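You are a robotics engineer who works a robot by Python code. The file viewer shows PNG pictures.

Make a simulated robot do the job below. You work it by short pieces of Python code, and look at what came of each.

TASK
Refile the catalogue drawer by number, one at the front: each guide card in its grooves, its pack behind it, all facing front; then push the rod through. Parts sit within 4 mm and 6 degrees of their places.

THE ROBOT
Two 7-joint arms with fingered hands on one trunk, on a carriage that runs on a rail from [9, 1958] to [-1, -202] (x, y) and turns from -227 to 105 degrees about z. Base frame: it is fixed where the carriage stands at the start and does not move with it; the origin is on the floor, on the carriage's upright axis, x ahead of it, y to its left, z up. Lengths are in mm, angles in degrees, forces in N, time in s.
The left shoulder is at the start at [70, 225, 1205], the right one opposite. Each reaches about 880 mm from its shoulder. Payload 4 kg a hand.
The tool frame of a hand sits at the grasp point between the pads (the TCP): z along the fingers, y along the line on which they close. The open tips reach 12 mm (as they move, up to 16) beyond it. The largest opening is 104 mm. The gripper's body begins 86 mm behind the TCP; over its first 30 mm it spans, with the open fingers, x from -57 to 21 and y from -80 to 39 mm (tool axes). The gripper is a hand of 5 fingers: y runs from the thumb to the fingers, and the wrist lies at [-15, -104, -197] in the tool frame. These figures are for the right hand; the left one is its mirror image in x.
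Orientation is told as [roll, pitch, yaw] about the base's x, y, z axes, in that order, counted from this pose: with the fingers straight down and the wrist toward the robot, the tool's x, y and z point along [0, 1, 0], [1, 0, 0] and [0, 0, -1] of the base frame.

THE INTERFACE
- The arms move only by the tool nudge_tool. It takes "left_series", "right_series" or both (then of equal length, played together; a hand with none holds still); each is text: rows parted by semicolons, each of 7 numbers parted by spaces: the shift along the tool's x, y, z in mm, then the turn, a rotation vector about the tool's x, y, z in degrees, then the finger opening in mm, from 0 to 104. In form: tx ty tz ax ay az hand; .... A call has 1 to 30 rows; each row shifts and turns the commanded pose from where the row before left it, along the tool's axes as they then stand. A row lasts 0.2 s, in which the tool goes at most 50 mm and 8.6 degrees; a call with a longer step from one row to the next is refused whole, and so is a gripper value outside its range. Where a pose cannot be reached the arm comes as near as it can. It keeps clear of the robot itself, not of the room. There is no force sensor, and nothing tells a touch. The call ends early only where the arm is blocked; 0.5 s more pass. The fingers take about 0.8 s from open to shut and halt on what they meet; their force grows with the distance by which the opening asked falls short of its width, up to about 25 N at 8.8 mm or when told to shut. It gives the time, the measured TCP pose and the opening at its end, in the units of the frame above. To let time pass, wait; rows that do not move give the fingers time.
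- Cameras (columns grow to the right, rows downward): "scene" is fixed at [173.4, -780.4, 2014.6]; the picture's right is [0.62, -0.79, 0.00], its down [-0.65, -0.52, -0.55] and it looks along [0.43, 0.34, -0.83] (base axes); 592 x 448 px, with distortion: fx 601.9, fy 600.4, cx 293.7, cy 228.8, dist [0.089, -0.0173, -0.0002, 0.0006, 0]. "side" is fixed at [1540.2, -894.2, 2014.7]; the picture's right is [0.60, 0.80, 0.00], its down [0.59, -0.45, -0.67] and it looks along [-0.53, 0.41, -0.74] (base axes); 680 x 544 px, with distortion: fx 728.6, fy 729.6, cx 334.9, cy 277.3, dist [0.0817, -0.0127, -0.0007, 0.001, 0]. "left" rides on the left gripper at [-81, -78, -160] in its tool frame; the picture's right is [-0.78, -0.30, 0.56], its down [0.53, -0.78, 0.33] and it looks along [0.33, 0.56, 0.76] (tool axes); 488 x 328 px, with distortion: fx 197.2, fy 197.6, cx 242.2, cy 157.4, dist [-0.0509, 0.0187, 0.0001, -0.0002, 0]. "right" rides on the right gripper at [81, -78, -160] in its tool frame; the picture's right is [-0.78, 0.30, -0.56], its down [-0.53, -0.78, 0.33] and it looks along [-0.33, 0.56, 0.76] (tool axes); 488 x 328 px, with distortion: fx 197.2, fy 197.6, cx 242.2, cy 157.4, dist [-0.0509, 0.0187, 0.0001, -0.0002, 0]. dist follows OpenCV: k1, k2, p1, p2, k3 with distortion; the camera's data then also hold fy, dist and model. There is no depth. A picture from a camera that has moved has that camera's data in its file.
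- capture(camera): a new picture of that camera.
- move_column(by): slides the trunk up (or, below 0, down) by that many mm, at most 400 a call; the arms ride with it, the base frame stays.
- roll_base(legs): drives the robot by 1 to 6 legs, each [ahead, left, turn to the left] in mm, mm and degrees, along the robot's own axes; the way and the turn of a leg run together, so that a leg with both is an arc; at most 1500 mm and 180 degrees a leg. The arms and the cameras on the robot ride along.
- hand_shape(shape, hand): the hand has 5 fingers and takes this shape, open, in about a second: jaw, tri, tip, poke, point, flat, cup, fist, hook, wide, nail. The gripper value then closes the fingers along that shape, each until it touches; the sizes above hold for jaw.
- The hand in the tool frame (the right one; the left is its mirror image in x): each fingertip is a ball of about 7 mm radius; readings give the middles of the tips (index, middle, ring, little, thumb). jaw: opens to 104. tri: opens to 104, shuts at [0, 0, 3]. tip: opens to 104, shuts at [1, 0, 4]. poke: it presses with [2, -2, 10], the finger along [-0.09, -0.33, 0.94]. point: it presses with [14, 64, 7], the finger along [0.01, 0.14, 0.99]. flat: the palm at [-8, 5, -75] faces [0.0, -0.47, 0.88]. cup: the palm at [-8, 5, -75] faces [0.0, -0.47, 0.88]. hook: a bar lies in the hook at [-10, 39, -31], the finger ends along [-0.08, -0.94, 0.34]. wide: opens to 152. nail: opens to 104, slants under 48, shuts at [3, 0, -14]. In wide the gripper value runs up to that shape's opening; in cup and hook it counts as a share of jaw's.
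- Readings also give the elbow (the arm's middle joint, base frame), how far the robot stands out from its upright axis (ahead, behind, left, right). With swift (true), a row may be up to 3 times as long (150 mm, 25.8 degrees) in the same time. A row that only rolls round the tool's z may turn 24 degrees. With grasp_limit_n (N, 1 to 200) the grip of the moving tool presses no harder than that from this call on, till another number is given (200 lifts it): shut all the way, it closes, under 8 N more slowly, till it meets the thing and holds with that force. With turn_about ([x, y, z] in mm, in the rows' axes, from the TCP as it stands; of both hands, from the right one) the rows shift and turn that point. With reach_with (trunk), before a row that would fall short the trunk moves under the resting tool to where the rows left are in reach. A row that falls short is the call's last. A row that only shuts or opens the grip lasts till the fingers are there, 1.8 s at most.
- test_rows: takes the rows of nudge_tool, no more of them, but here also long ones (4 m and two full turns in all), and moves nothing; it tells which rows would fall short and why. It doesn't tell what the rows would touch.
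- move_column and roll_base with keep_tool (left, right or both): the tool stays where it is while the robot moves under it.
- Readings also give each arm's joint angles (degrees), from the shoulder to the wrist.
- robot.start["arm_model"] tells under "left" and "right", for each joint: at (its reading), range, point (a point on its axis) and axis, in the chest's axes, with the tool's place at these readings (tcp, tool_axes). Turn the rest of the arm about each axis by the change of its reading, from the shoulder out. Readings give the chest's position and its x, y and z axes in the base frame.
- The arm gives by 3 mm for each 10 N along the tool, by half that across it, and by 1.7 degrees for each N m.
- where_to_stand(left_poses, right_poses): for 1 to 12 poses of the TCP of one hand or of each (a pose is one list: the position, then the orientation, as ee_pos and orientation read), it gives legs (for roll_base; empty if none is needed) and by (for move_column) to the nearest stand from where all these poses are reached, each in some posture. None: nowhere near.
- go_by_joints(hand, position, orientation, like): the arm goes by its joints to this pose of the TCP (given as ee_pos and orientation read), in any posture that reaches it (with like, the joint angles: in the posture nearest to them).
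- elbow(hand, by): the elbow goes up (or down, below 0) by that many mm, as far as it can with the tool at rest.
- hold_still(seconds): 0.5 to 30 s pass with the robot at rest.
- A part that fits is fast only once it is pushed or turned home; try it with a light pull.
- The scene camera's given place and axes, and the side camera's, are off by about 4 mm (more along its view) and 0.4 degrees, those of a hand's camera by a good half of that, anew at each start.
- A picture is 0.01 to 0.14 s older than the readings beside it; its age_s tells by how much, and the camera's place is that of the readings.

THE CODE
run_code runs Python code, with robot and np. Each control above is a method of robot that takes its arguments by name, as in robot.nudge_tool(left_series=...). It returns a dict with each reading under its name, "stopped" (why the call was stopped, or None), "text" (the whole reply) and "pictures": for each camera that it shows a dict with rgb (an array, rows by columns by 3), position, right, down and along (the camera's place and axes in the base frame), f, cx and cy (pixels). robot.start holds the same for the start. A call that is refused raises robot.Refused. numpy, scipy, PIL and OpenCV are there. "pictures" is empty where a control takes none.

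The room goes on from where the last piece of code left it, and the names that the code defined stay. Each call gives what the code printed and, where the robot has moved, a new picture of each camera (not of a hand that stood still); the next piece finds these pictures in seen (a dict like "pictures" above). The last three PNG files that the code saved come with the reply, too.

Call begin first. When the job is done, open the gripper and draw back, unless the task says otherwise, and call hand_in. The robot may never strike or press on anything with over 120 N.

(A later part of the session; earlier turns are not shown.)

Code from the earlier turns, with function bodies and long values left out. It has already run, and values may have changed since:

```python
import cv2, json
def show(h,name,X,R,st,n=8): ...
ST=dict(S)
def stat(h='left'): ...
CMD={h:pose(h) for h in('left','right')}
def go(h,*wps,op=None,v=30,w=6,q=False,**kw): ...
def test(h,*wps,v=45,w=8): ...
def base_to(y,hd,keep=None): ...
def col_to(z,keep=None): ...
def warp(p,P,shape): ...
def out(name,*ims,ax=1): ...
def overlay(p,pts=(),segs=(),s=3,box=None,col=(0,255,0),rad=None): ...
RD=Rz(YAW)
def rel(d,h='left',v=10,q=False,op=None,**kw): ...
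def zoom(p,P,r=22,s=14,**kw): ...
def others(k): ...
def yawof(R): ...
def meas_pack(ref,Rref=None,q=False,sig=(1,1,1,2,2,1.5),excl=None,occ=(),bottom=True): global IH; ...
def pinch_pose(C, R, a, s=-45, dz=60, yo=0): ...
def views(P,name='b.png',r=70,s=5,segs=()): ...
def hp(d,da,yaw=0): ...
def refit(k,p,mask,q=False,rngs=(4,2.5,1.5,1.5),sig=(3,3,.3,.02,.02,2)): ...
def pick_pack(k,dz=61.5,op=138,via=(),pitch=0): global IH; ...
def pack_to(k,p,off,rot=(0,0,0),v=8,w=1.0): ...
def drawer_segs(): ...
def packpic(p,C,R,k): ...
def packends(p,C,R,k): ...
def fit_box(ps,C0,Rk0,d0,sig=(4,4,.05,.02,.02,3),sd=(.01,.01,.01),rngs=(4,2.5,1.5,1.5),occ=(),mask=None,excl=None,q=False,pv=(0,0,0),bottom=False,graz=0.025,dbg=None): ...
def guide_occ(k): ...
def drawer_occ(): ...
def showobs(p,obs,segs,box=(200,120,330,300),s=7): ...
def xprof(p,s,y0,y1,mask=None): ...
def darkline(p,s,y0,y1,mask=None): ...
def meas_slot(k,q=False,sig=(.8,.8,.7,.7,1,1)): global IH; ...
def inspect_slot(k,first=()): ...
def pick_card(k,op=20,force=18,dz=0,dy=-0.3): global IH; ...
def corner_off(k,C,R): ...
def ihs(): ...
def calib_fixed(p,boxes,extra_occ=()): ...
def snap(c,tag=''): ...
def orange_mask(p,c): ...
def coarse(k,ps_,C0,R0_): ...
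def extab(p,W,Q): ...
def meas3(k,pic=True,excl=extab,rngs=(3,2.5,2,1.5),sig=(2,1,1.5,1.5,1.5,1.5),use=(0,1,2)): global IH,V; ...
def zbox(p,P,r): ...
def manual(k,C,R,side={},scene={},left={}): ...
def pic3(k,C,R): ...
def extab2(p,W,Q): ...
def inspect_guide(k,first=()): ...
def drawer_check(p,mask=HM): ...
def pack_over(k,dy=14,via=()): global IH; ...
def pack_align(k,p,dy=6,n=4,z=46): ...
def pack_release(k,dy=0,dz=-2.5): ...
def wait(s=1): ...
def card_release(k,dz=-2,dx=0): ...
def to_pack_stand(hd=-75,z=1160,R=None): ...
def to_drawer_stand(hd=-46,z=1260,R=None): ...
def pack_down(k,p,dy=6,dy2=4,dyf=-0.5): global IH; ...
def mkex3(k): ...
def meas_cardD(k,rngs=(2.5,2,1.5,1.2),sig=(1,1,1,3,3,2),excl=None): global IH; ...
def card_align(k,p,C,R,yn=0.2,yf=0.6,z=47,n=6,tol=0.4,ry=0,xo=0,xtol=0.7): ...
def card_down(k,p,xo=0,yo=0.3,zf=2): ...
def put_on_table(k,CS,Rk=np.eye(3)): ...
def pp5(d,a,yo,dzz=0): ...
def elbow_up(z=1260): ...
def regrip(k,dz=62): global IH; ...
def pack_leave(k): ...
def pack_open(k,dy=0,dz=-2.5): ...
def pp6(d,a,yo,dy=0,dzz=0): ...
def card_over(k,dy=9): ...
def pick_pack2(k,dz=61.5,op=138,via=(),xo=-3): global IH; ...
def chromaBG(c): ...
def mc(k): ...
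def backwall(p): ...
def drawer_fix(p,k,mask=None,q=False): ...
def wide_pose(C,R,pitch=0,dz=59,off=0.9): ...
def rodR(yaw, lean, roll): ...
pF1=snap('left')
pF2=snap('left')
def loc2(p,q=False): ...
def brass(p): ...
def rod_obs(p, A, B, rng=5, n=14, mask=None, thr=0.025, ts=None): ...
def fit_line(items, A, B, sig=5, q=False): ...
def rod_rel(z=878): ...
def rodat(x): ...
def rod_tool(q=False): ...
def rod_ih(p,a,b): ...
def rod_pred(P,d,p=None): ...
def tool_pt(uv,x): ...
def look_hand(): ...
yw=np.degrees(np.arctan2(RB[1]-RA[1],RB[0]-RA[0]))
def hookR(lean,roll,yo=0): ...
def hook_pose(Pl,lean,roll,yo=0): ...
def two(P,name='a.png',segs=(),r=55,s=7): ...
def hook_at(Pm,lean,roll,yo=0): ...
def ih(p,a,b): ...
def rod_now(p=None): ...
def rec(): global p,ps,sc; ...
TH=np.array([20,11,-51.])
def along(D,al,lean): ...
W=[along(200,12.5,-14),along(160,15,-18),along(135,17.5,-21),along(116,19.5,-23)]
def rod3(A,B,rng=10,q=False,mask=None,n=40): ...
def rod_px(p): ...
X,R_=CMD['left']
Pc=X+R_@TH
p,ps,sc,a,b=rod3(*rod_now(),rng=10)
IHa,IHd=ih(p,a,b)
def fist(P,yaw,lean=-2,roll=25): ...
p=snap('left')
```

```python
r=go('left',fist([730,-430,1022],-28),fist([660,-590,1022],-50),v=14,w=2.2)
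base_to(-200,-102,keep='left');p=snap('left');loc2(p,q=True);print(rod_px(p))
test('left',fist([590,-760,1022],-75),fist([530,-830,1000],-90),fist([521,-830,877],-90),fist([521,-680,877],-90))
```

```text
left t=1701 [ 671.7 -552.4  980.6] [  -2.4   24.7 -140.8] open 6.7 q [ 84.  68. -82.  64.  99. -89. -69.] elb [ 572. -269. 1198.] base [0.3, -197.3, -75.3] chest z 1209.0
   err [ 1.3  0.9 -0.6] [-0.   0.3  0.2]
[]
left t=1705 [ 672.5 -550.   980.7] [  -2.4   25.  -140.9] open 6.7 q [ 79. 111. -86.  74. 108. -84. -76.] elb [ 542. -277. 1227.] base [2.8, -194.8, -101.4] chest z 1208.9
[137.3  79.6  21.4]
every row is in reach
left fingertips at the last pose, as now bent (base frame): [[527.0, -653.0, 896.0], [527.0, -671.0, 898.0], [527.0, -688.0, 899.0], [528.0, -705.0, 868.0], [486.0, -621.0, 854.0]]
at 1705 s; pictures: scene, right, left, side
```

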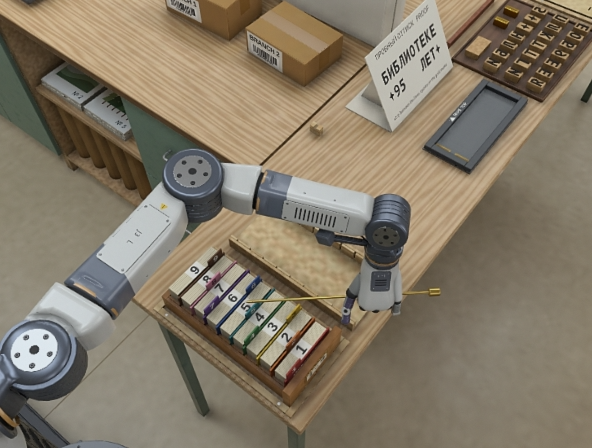

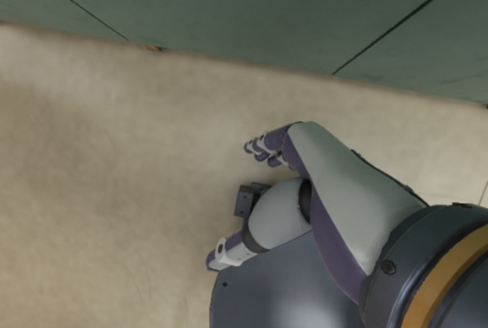

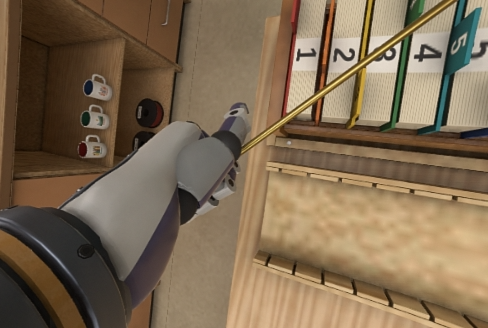

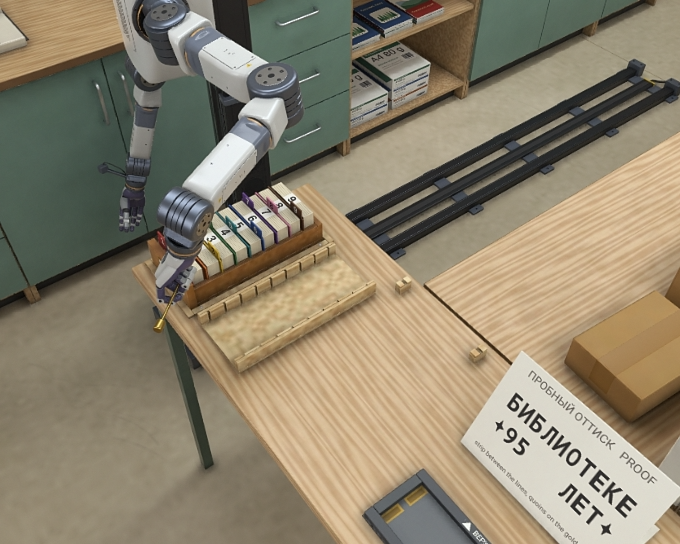

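```python
r=go('left',fist([590,-760,1022],-75),fist([525,-830,1005],-90),v=14,w=2.2,q=True)
col_to(1180,keep='left')
r=go('left',fist([521,-830,890],-90),v=10);wait(1)
p,ps,sc,a,b=rod3(*rod_now(),rng=10);IHa,IHd=ih(p,a,b)
H0=np.array([522.5,-555,876.7])
out('a.png',zoom(ps,H0+[0,-30,10],r=38,s=10),zoom(sc,H0+[0,-30,10],r=38,s=10))
out('b.png',overlay(ps,s=5,box=(40,220,200,380),segs=[(a,b)]),overlay(sc,s=5,box=(280,288,440,448),segs=[(a,b)]))
```

```text
left t=1711 [ 555.6 -809.2  962.2] [ -1.9  25.3 179.2] open 6.7 q [  86.   66.  -81.   41.   96.  -97. -103.] elb [ 472. -522. 1176.] base [2.8, -194.8, -101.4] chest z 1181.1
left t=1714 [ 551.9 -808.   850.6] [ -2.1  24.7 179. ] open 6.7 q [  71.   63.  -78.   37.  100.  -85. -107.] elb [ 462. -532. 1127.] base [2.8, -194.8, -101.4] chest z 1179.2
   err [-0.6  0.6  1.4] [-0.1  0.3 -0.1]
  line [ 517.2 -591.6  891.6] [ 525.  -915.5  897.4] per view (n, median mm) [(18, -0.48), (31, 0.28), (22, 0.76)]
   in hand: a [-217.3   18.5  -45.1] at x=-40 [-40.   10.1 -51.5] at -8 [ -8.    8.6 -52.6] at 45 [ 45.    6.1 -54.5] dir [-1.  0.  0.]
at 1715 s; pictures: scene, right, left, side, a.png, b.png
```

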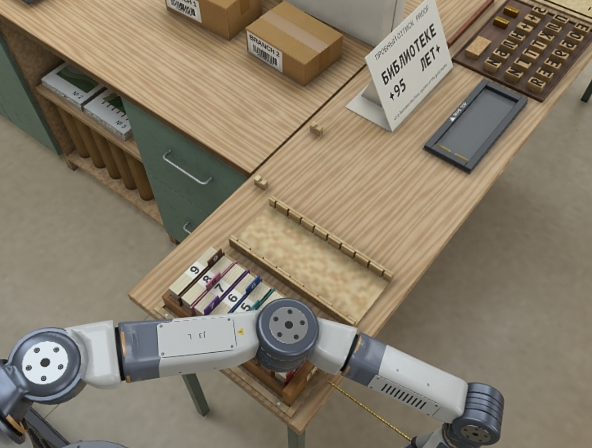

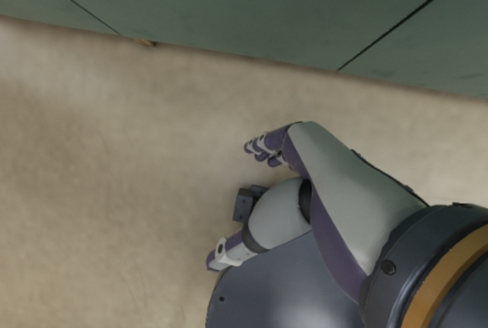

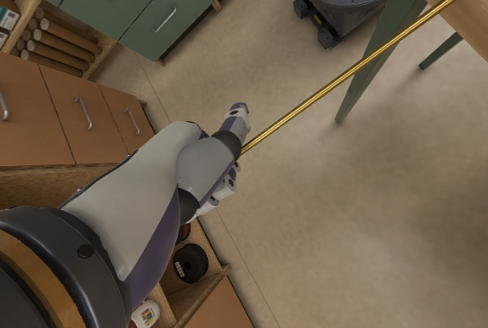

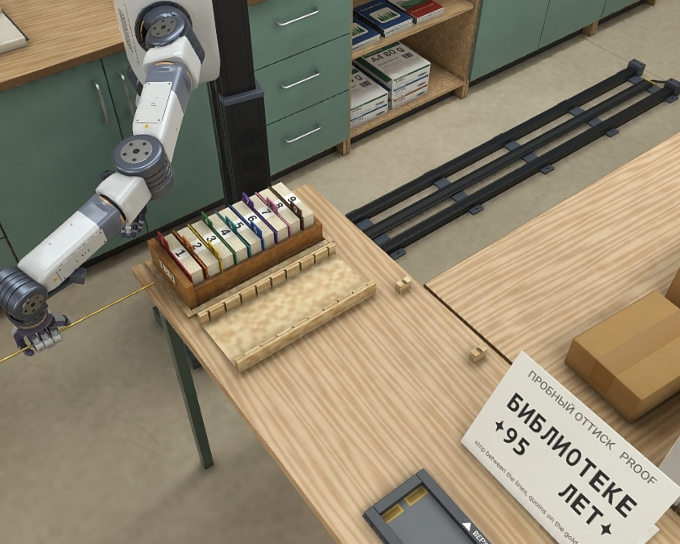

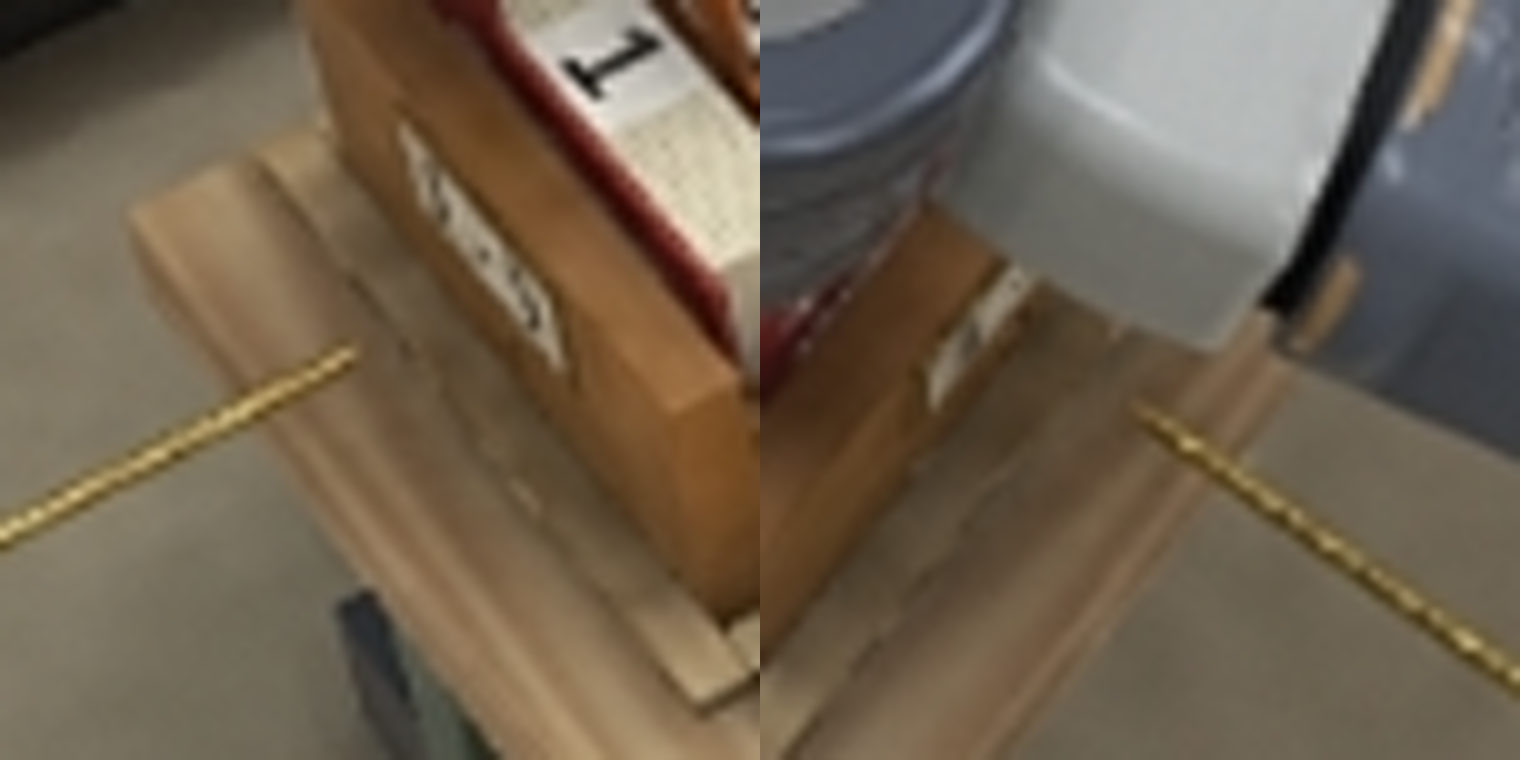

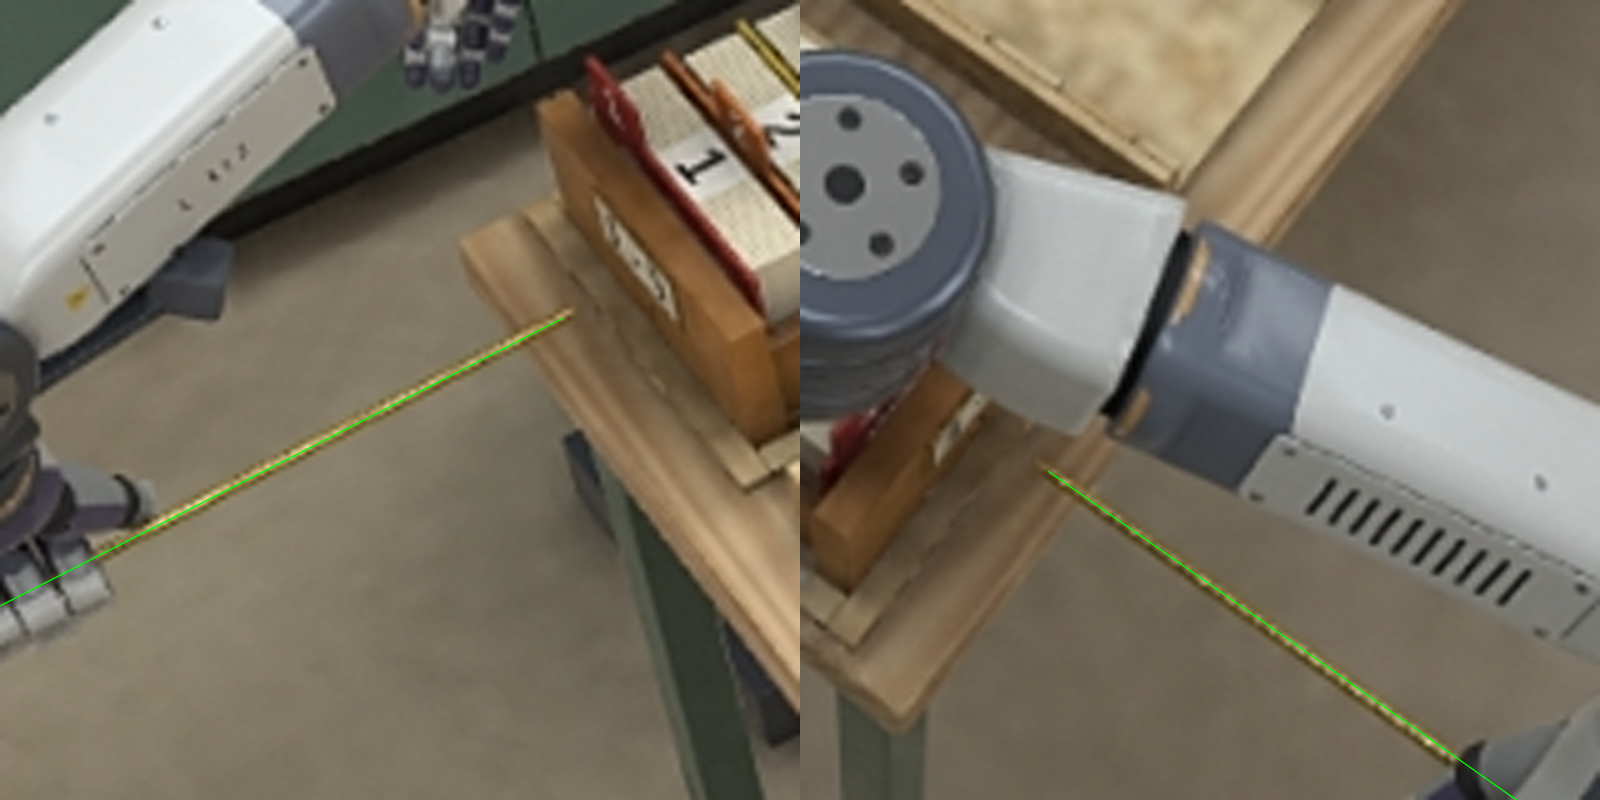

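```python
sc0=dict(robot.start['pictures']['scene']);sc0=dict(sc,rgb=sc0['rgb'])
# label centre relative to the hole from the three close views
def white_c(p,y=-555):
    xs=np.arange(478,566,0.2);zs=np.arange(928,860,-0.2);XX,ZZ=np.meshgrid(xs,zs);P=np.c_[XX.ravel(),y-0.0065*(XX.ravel()-522),ZZ.ravel()]
    im=warp(p,P,XX.shape).astype(np.float32);bl=im[...,2];m=bl>0.5*(np.percentile(bl,97)+np.percentile(bl[bl>0],20))
    m=cv2.morphologyEx(m.astype(np.uint8),cv2.MORPH_OPEN,np.ones((5,5),np.uint8));n,lab,st,_=cv2.connectedComponentsWithStats(m);j=1+st[1:,4].argmax();m=lab==j
    cols=m.sum(0)>20;top=np.median([zs[np.where(m[:,i])[0][0]] for i in np.where(cols)[0]]);bot=np.median([zs[np.where(m[:,i])[0][-1]] for i in np.where(cols)[0]])
    rows=m.sum(1)>40;l=np.median([xs[np.where(m[i])[0][0]] for i in np.where(rows)[0]]);r_=np.median([xs[np.where(m[i])[0][-1]] for i in np.where(rows)[0]])
    g=cv2.GaussianBlur(im.sum(2),(0,0),7);w=(ZZ<bot-8)&(ZZ>bot-24)&(np.abs(XX-521)<8);dk=np.where(w,np.maximum(0,np.percentile(g[w],50)-g-12),0)
    h=np.array([(dk*XX).sum()/dk.sum(),(dk*ZZ).sum()/dk.sum()]);c=p['position']
    print('label x %.1f..%.1f z %.1f..%.1f'%(l,r_,bot,top),'hole',h.round(1),'dz %.1f'%((top+bot)/2-h[1]),'dx(left) %.1f'%(l-h[0]),'slopes z %.2f x %.2f'%((c[2]-905)/(y-c[1]),(c[0]-522)/(y-c[1])))
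    return h
for q_ in (pF1,pF2,pF3): white_c(q_)
def labsegs(c,w=32,h=12.6): 
    P=[c+RD@np.array(v,float) for v in([-w,0,-h],[w,0,-h],[w,0,h],[-w,0,h])];return [(P[i],P[(i+1)%4]) for i in range(4)]
LC=np.array([522.4,-556,907.5])
out('a.png',zoom(ps,LC,r=24,s=16,segs=labsegs(LC),pts=[H0]),zoom(sc0,LC,r=24,s=16,segs=labsegs(LC),pts=[H0]))
```

```text
label x 493.9..536.0 z 895.2..918.3 hole [522.5 875.7] dz 31.0 dx(left) -28.6 slopes z 2.28 x 0.57
label x 488.8..551.6 z 896.0..920.2 hole [520.9 875.7] dz 32.4 dx(left) -32.1 slopes z 1.52 x 0.22
label x 486.8..551.4 z 890.0..915.2 hole [521.1 870.3] dz 32.3 dx(left) -34.3 slopes z 2.48 x 1.00
at 1715 s; pictures: a.png
```

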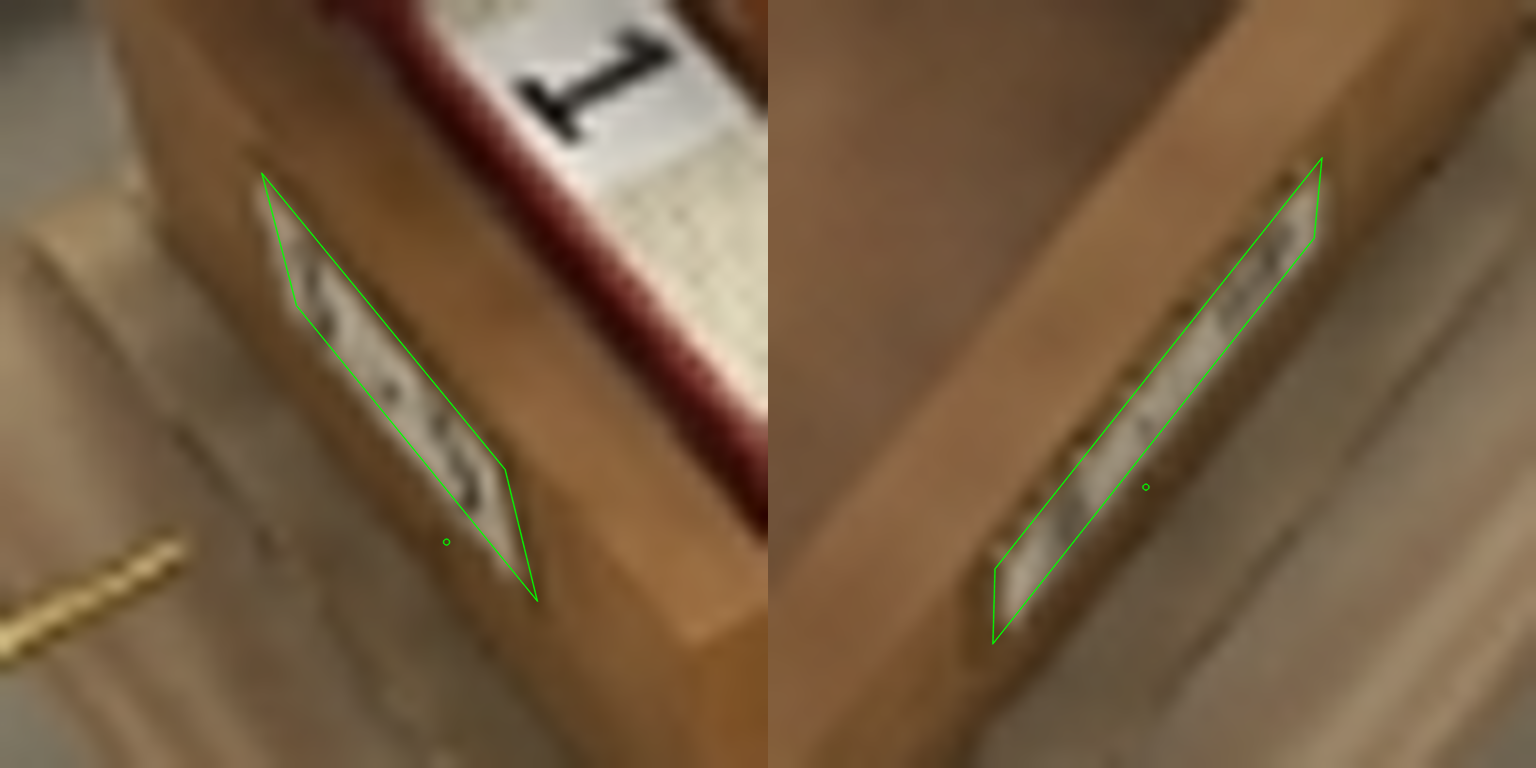

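```python
print(RD, H0, LC, IHa, IHd)
stat()
```

```text
[[ 1.  0.  0.]
 [-0.  1.  0.]
 [ 0.  0.  1.]] [ 522.5 -555.   876.7] [ 522.4 -556.   907.5] [-217.3   18.5  -45.1] [-1.  0.  0.]
left t=1715 [ 551.9 -808.   851. ] [ -2.1  24.7 179. ] open 6.7 q [  71.   63.  -78.   37.  100.  -85. -107.] elb [ 460. -531. 1128.] base [2.8, -194.8, -101.4] chest z 1179.2
at 1715 s; pictures: none, as the robot has not moved
```

```python
np.set_printoptions(precision=3,suppress=True)
print(RD, yw, TH, IHd)
p,ps,sc,a,b=rod3(*rod_now(),rng=8);IHa,IHd=ih(p,a,b)
out('a.png',overlay(ps,s=2,segs=[(a,b)]))
out('b.png',overlay(sc,s=2,segs=[(a,b)]))
out('c.png',overlay(p,s=3,segs=[(a,b)]))
```

```text
[[ 1.     0.007  0.   ]
 [-0.007  1.     0.   ]
 [ 0.     0.     1.   ]] -2.8005159598811336 [ 20.  11. -51.] [-0.998  0.047  0.036]
  line [ 517.2 -591.8  891.7] [ 524.3 -915.7  896.6] per view (n, median mm) [(18, -0.33), (31, 0.21), (22, 0.49)]
   in hand: a [-217.6   17.7  -45.4] at x=-40 [-40.   10.1 -51.5] at -8 [ -8.    8.8 -52.5] at 45 [ 45.    6.5 -54.4] dir [-0.999  0.042  0.034]
at 1715 s; pictures: a.png, b.png, c.png
```

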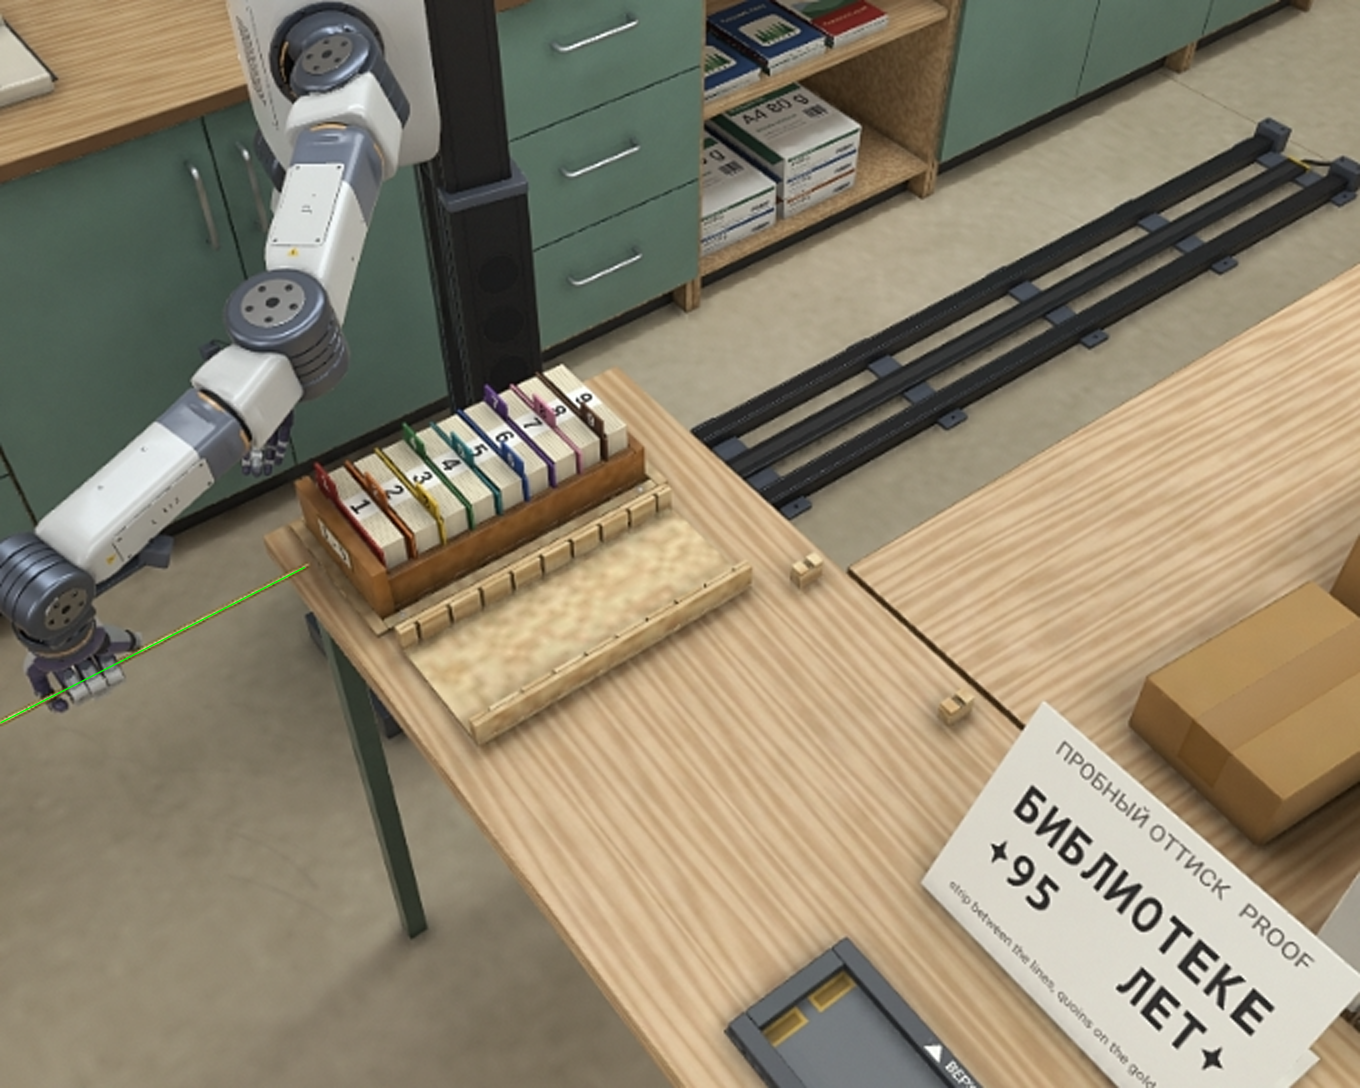

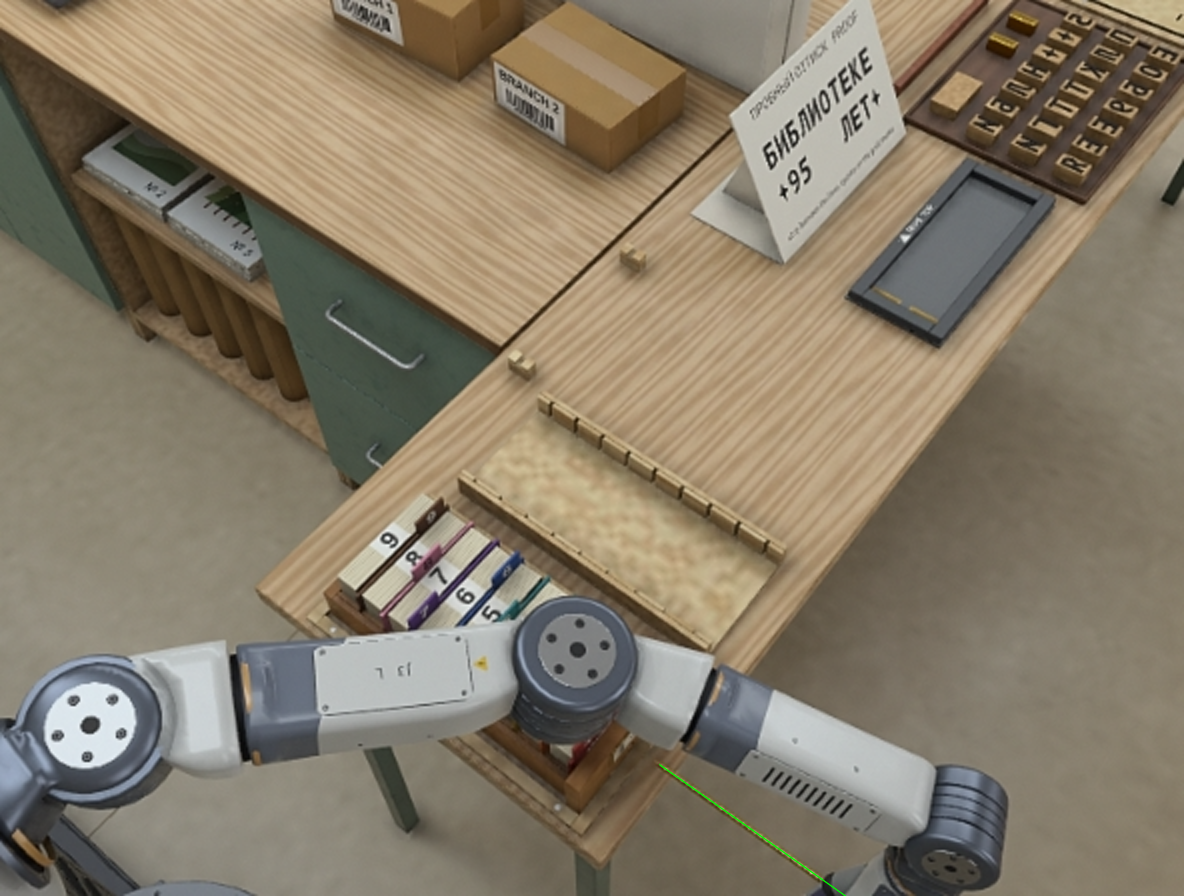

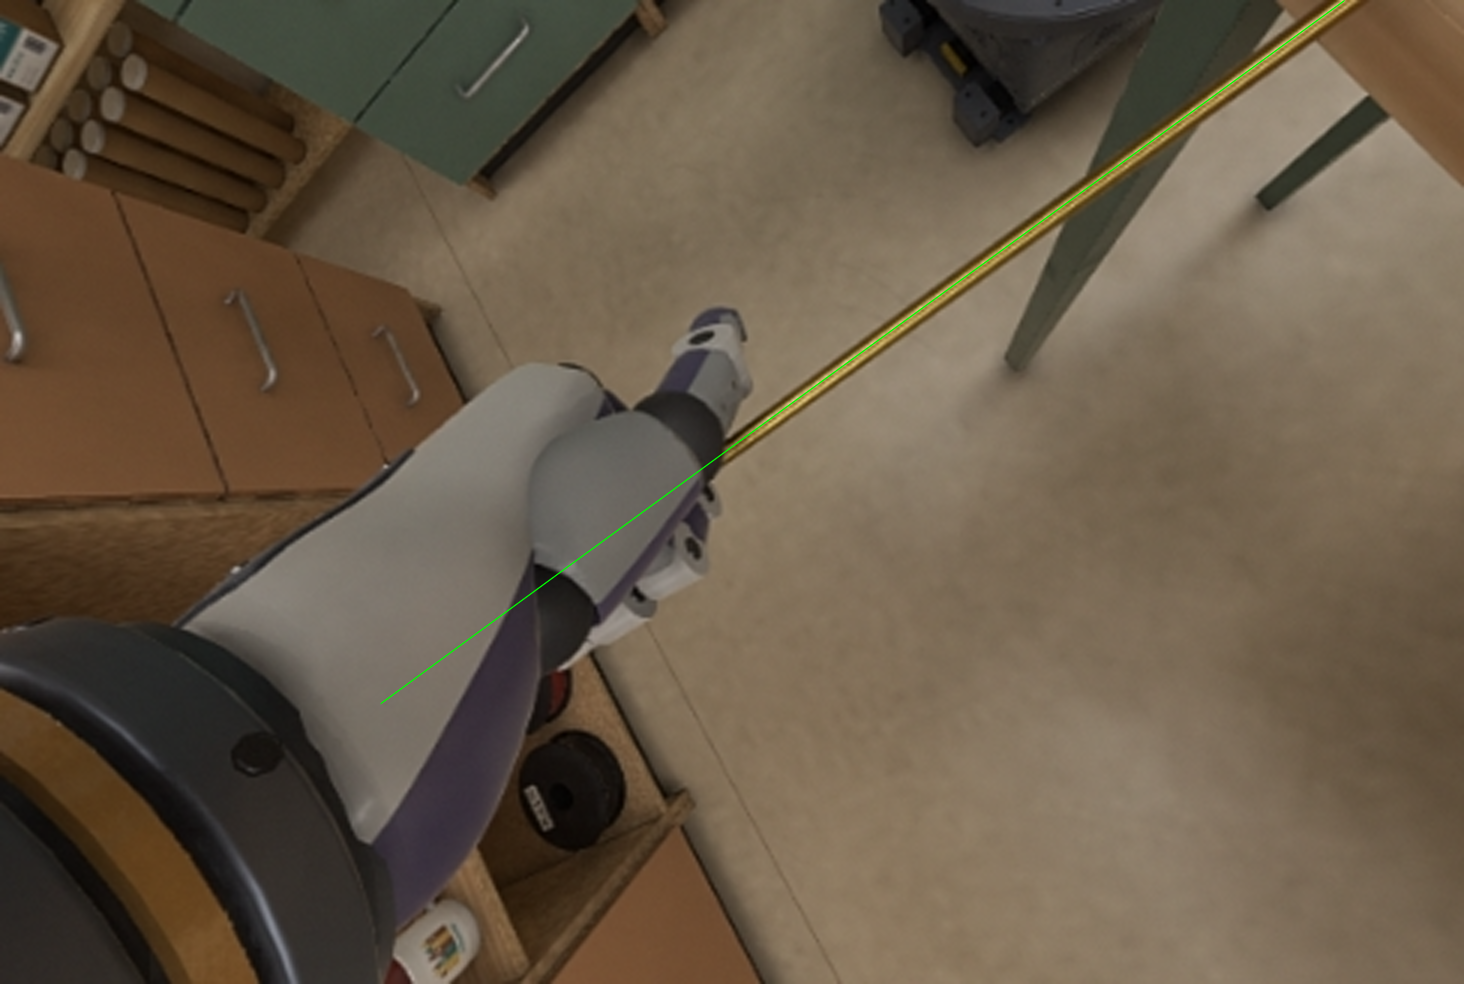

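```python
from scipy.spatial.transform import Rotation as Rot
DT=RD[:,1].copy();HT=np.array([522.4,-555,876.2])
def aimpose(a,b,yt,H=None,dt=None,k=1):
    H=HT if H is None else H;dt=DT if dt is None else dt
    d=(a-b)/np.linalg.norm(a-b);dR=Rot.from_rotvec(np.cross(d,dt)*k).as_matrix()
    At=H+dt*(yt-H[1])/dt[1];X,R=CMD['left']
    return At+dR@(X-a),dR@R
wp=aimpose(a,b,-582)
test('left',wp)
go('left',wp,v=6,w=1)
p,ps,sc,a,b=rod3(*rod_now(),rng=8);IHa,IHd=ih(p,a,b)
sg=[(HT+[-4,0,0],HT+[4,0,0]),(HT+[0,0,-4],HT+[0,0,4])]
out('a.png',zoom(ps,HT,r=35,s=11),zoom(sc,HT,r=35,s=11))
out('b.png',zoom(ps,HT,r=35,s=11,segs=sg+[(a,b)]),zoom(sc,HT,r=35,s=11,segs=sg+[(a,b)]))
```

```text
every row is in reach
left fingertips at the last pose, as now bent (base frame): [[526.0, -793.0, 892.0], [525.0, -811.0, 894.0], [525.0, -828.0, 894.0], [525.0, -845.0, 863.0], [485.0, -759.0, 851.0]]
left t=1716 [ 550.  -797.7  831.6] [ -3.3  24.7 177. ] open 6.7 q [  68.   63.  -78.   38.  101.  -84. -108.] elb [ 463. -529. 1122.] base [2.8, -194.8, -101.4] chest z 1179.2
   err [-1.35   1.282  1.237] [0.125 0.253 0.032]
  line [ 522.6 -581.2  876.8] [ 519.2 -905.2  874.2] per view (n, median mm) [(18, -0.11), (33, 0.09), (22, 0.17)]
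   in hand: a [-217.7   17.1  -45. ] at x=-40 [-40.   10.5 -50.6] at -8 [ -8.    9.4 -51.6] at 45 [ 45.    7.4 -53.2] dir [-0.999  0.037  0.031]
at 1716 s; pictures: scene, left, side, a.png, b.png
```

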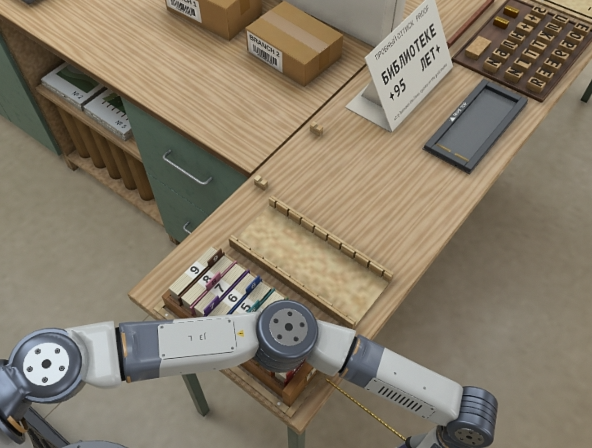

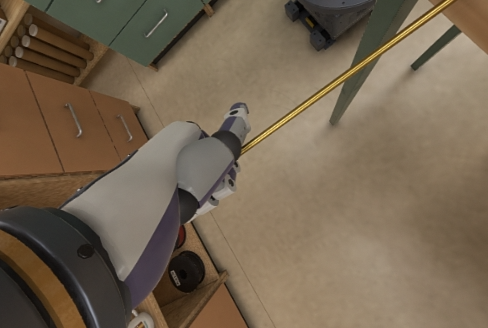

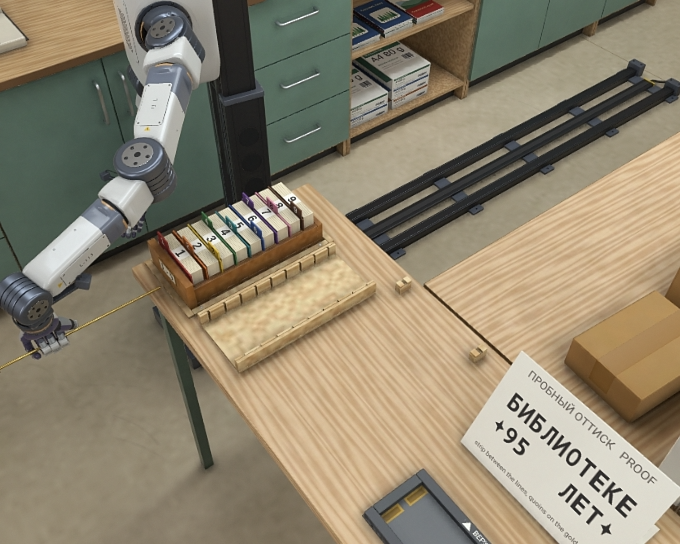

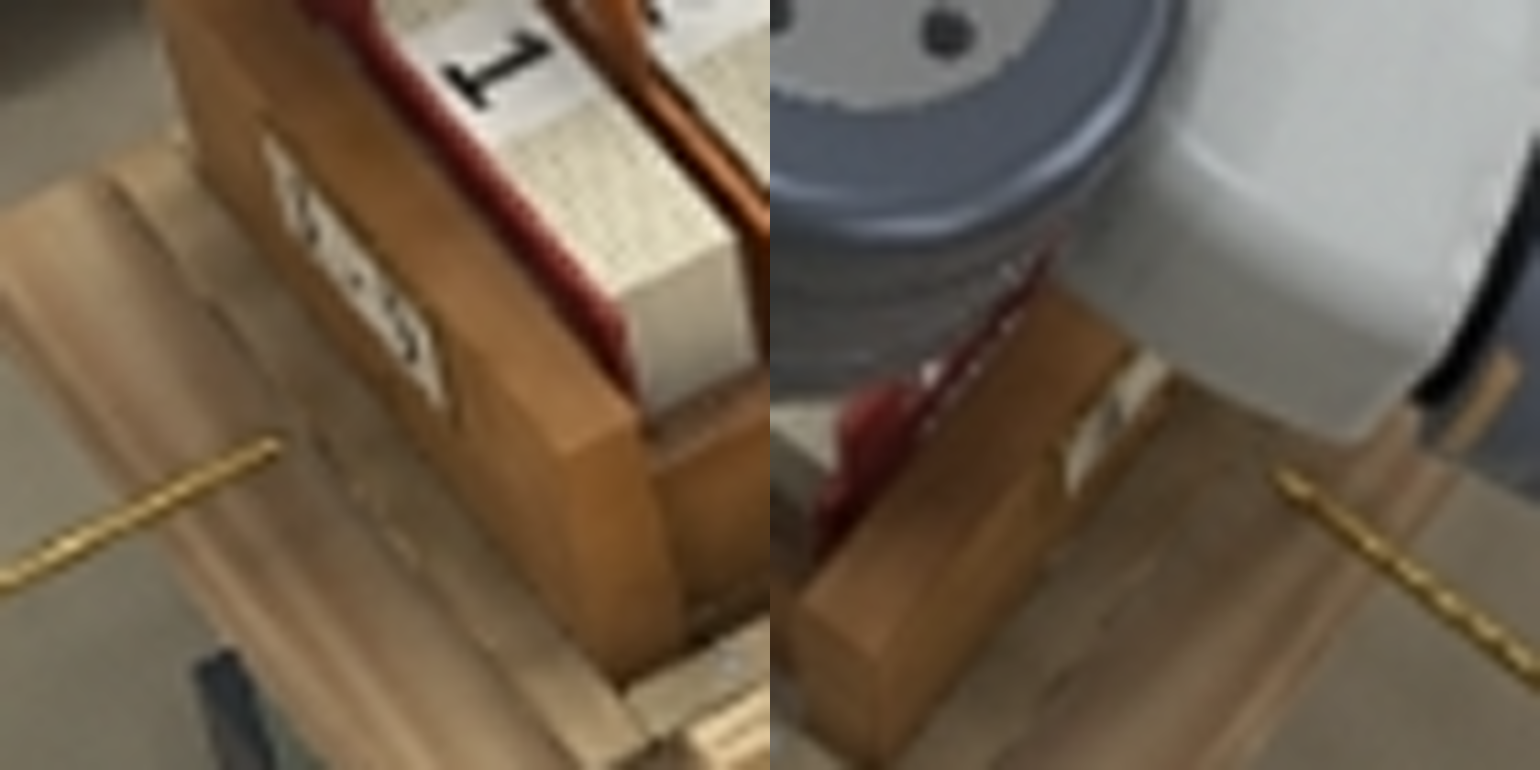

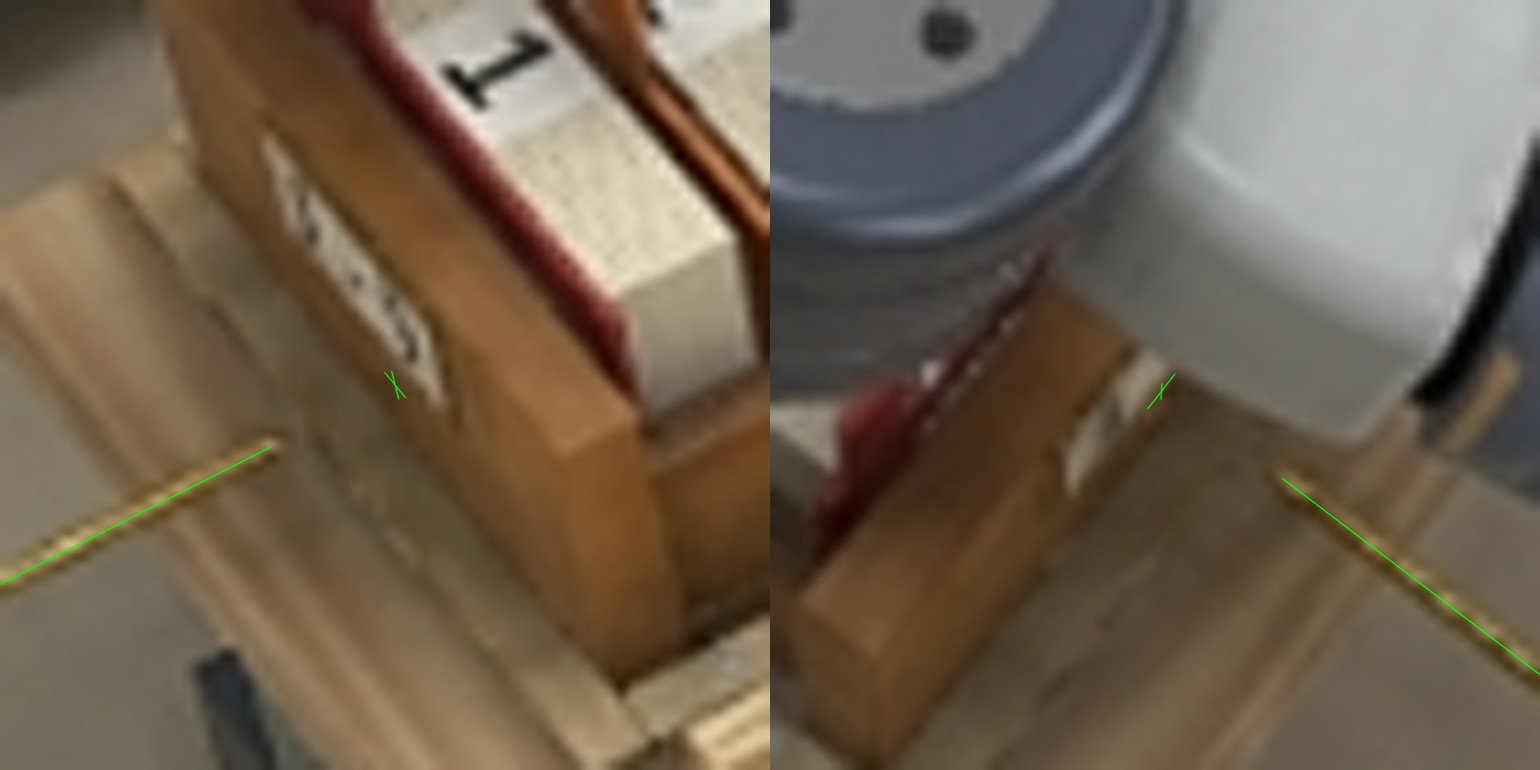

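```python
wp=aimpose(a,b,-564.5,H=HT+[0.3,0,0],k=0.7)
go('left',wp,v=4,w=1)
p,ps,sc,a,b=rod3(*rod_now(),rng=6);IHa,IHd=ih(p,a,b)
KN=a-DT*343
out('a.png',zoom(ps,HT,r=25,s=15),zoom(sc,HT,r=25,s=15))
out('b.png',zoom(ps,HT,r=25,s=15,segs=sg+[(a,b)]),zoom(sc,HT,r=25,s=15,segs=sg+[(a,b)]))
out('c.png',zoom(ps,KN,r=45,s=12,pts=[KN]))
```

```text
left t=1717 [ 552.  -781.9  833.8] [ -3.2  24.7 177. ] open 6.7 q [  68.   68.  -81.   45.  104.  -82. -105.] elb [ 480. -504. 1129.] base [2.8, -194.8, -101.4] chest z 1179.6
   err [0.025 0.532 2.83 ] [ 0.354  0.256 -0.161]
  line [ 522.5 -565.3  876.8] [ 521.8 -889.3  878.1] per view (n, median mm) [(18, -0.69), (34, 0.32), (22, 1.02)]
   in hand: a [-217.6   19.   -44.5] at x=-40 [-40.   10.3 -51.3] at -8 [ -8.    8.7 -52.5] at 45 [ 45.    6.1 -54.5] dir [-0.998  0.049  0.038]
at 1717 s; pictures: scene, left, side, a.png, b.png, c.png
```

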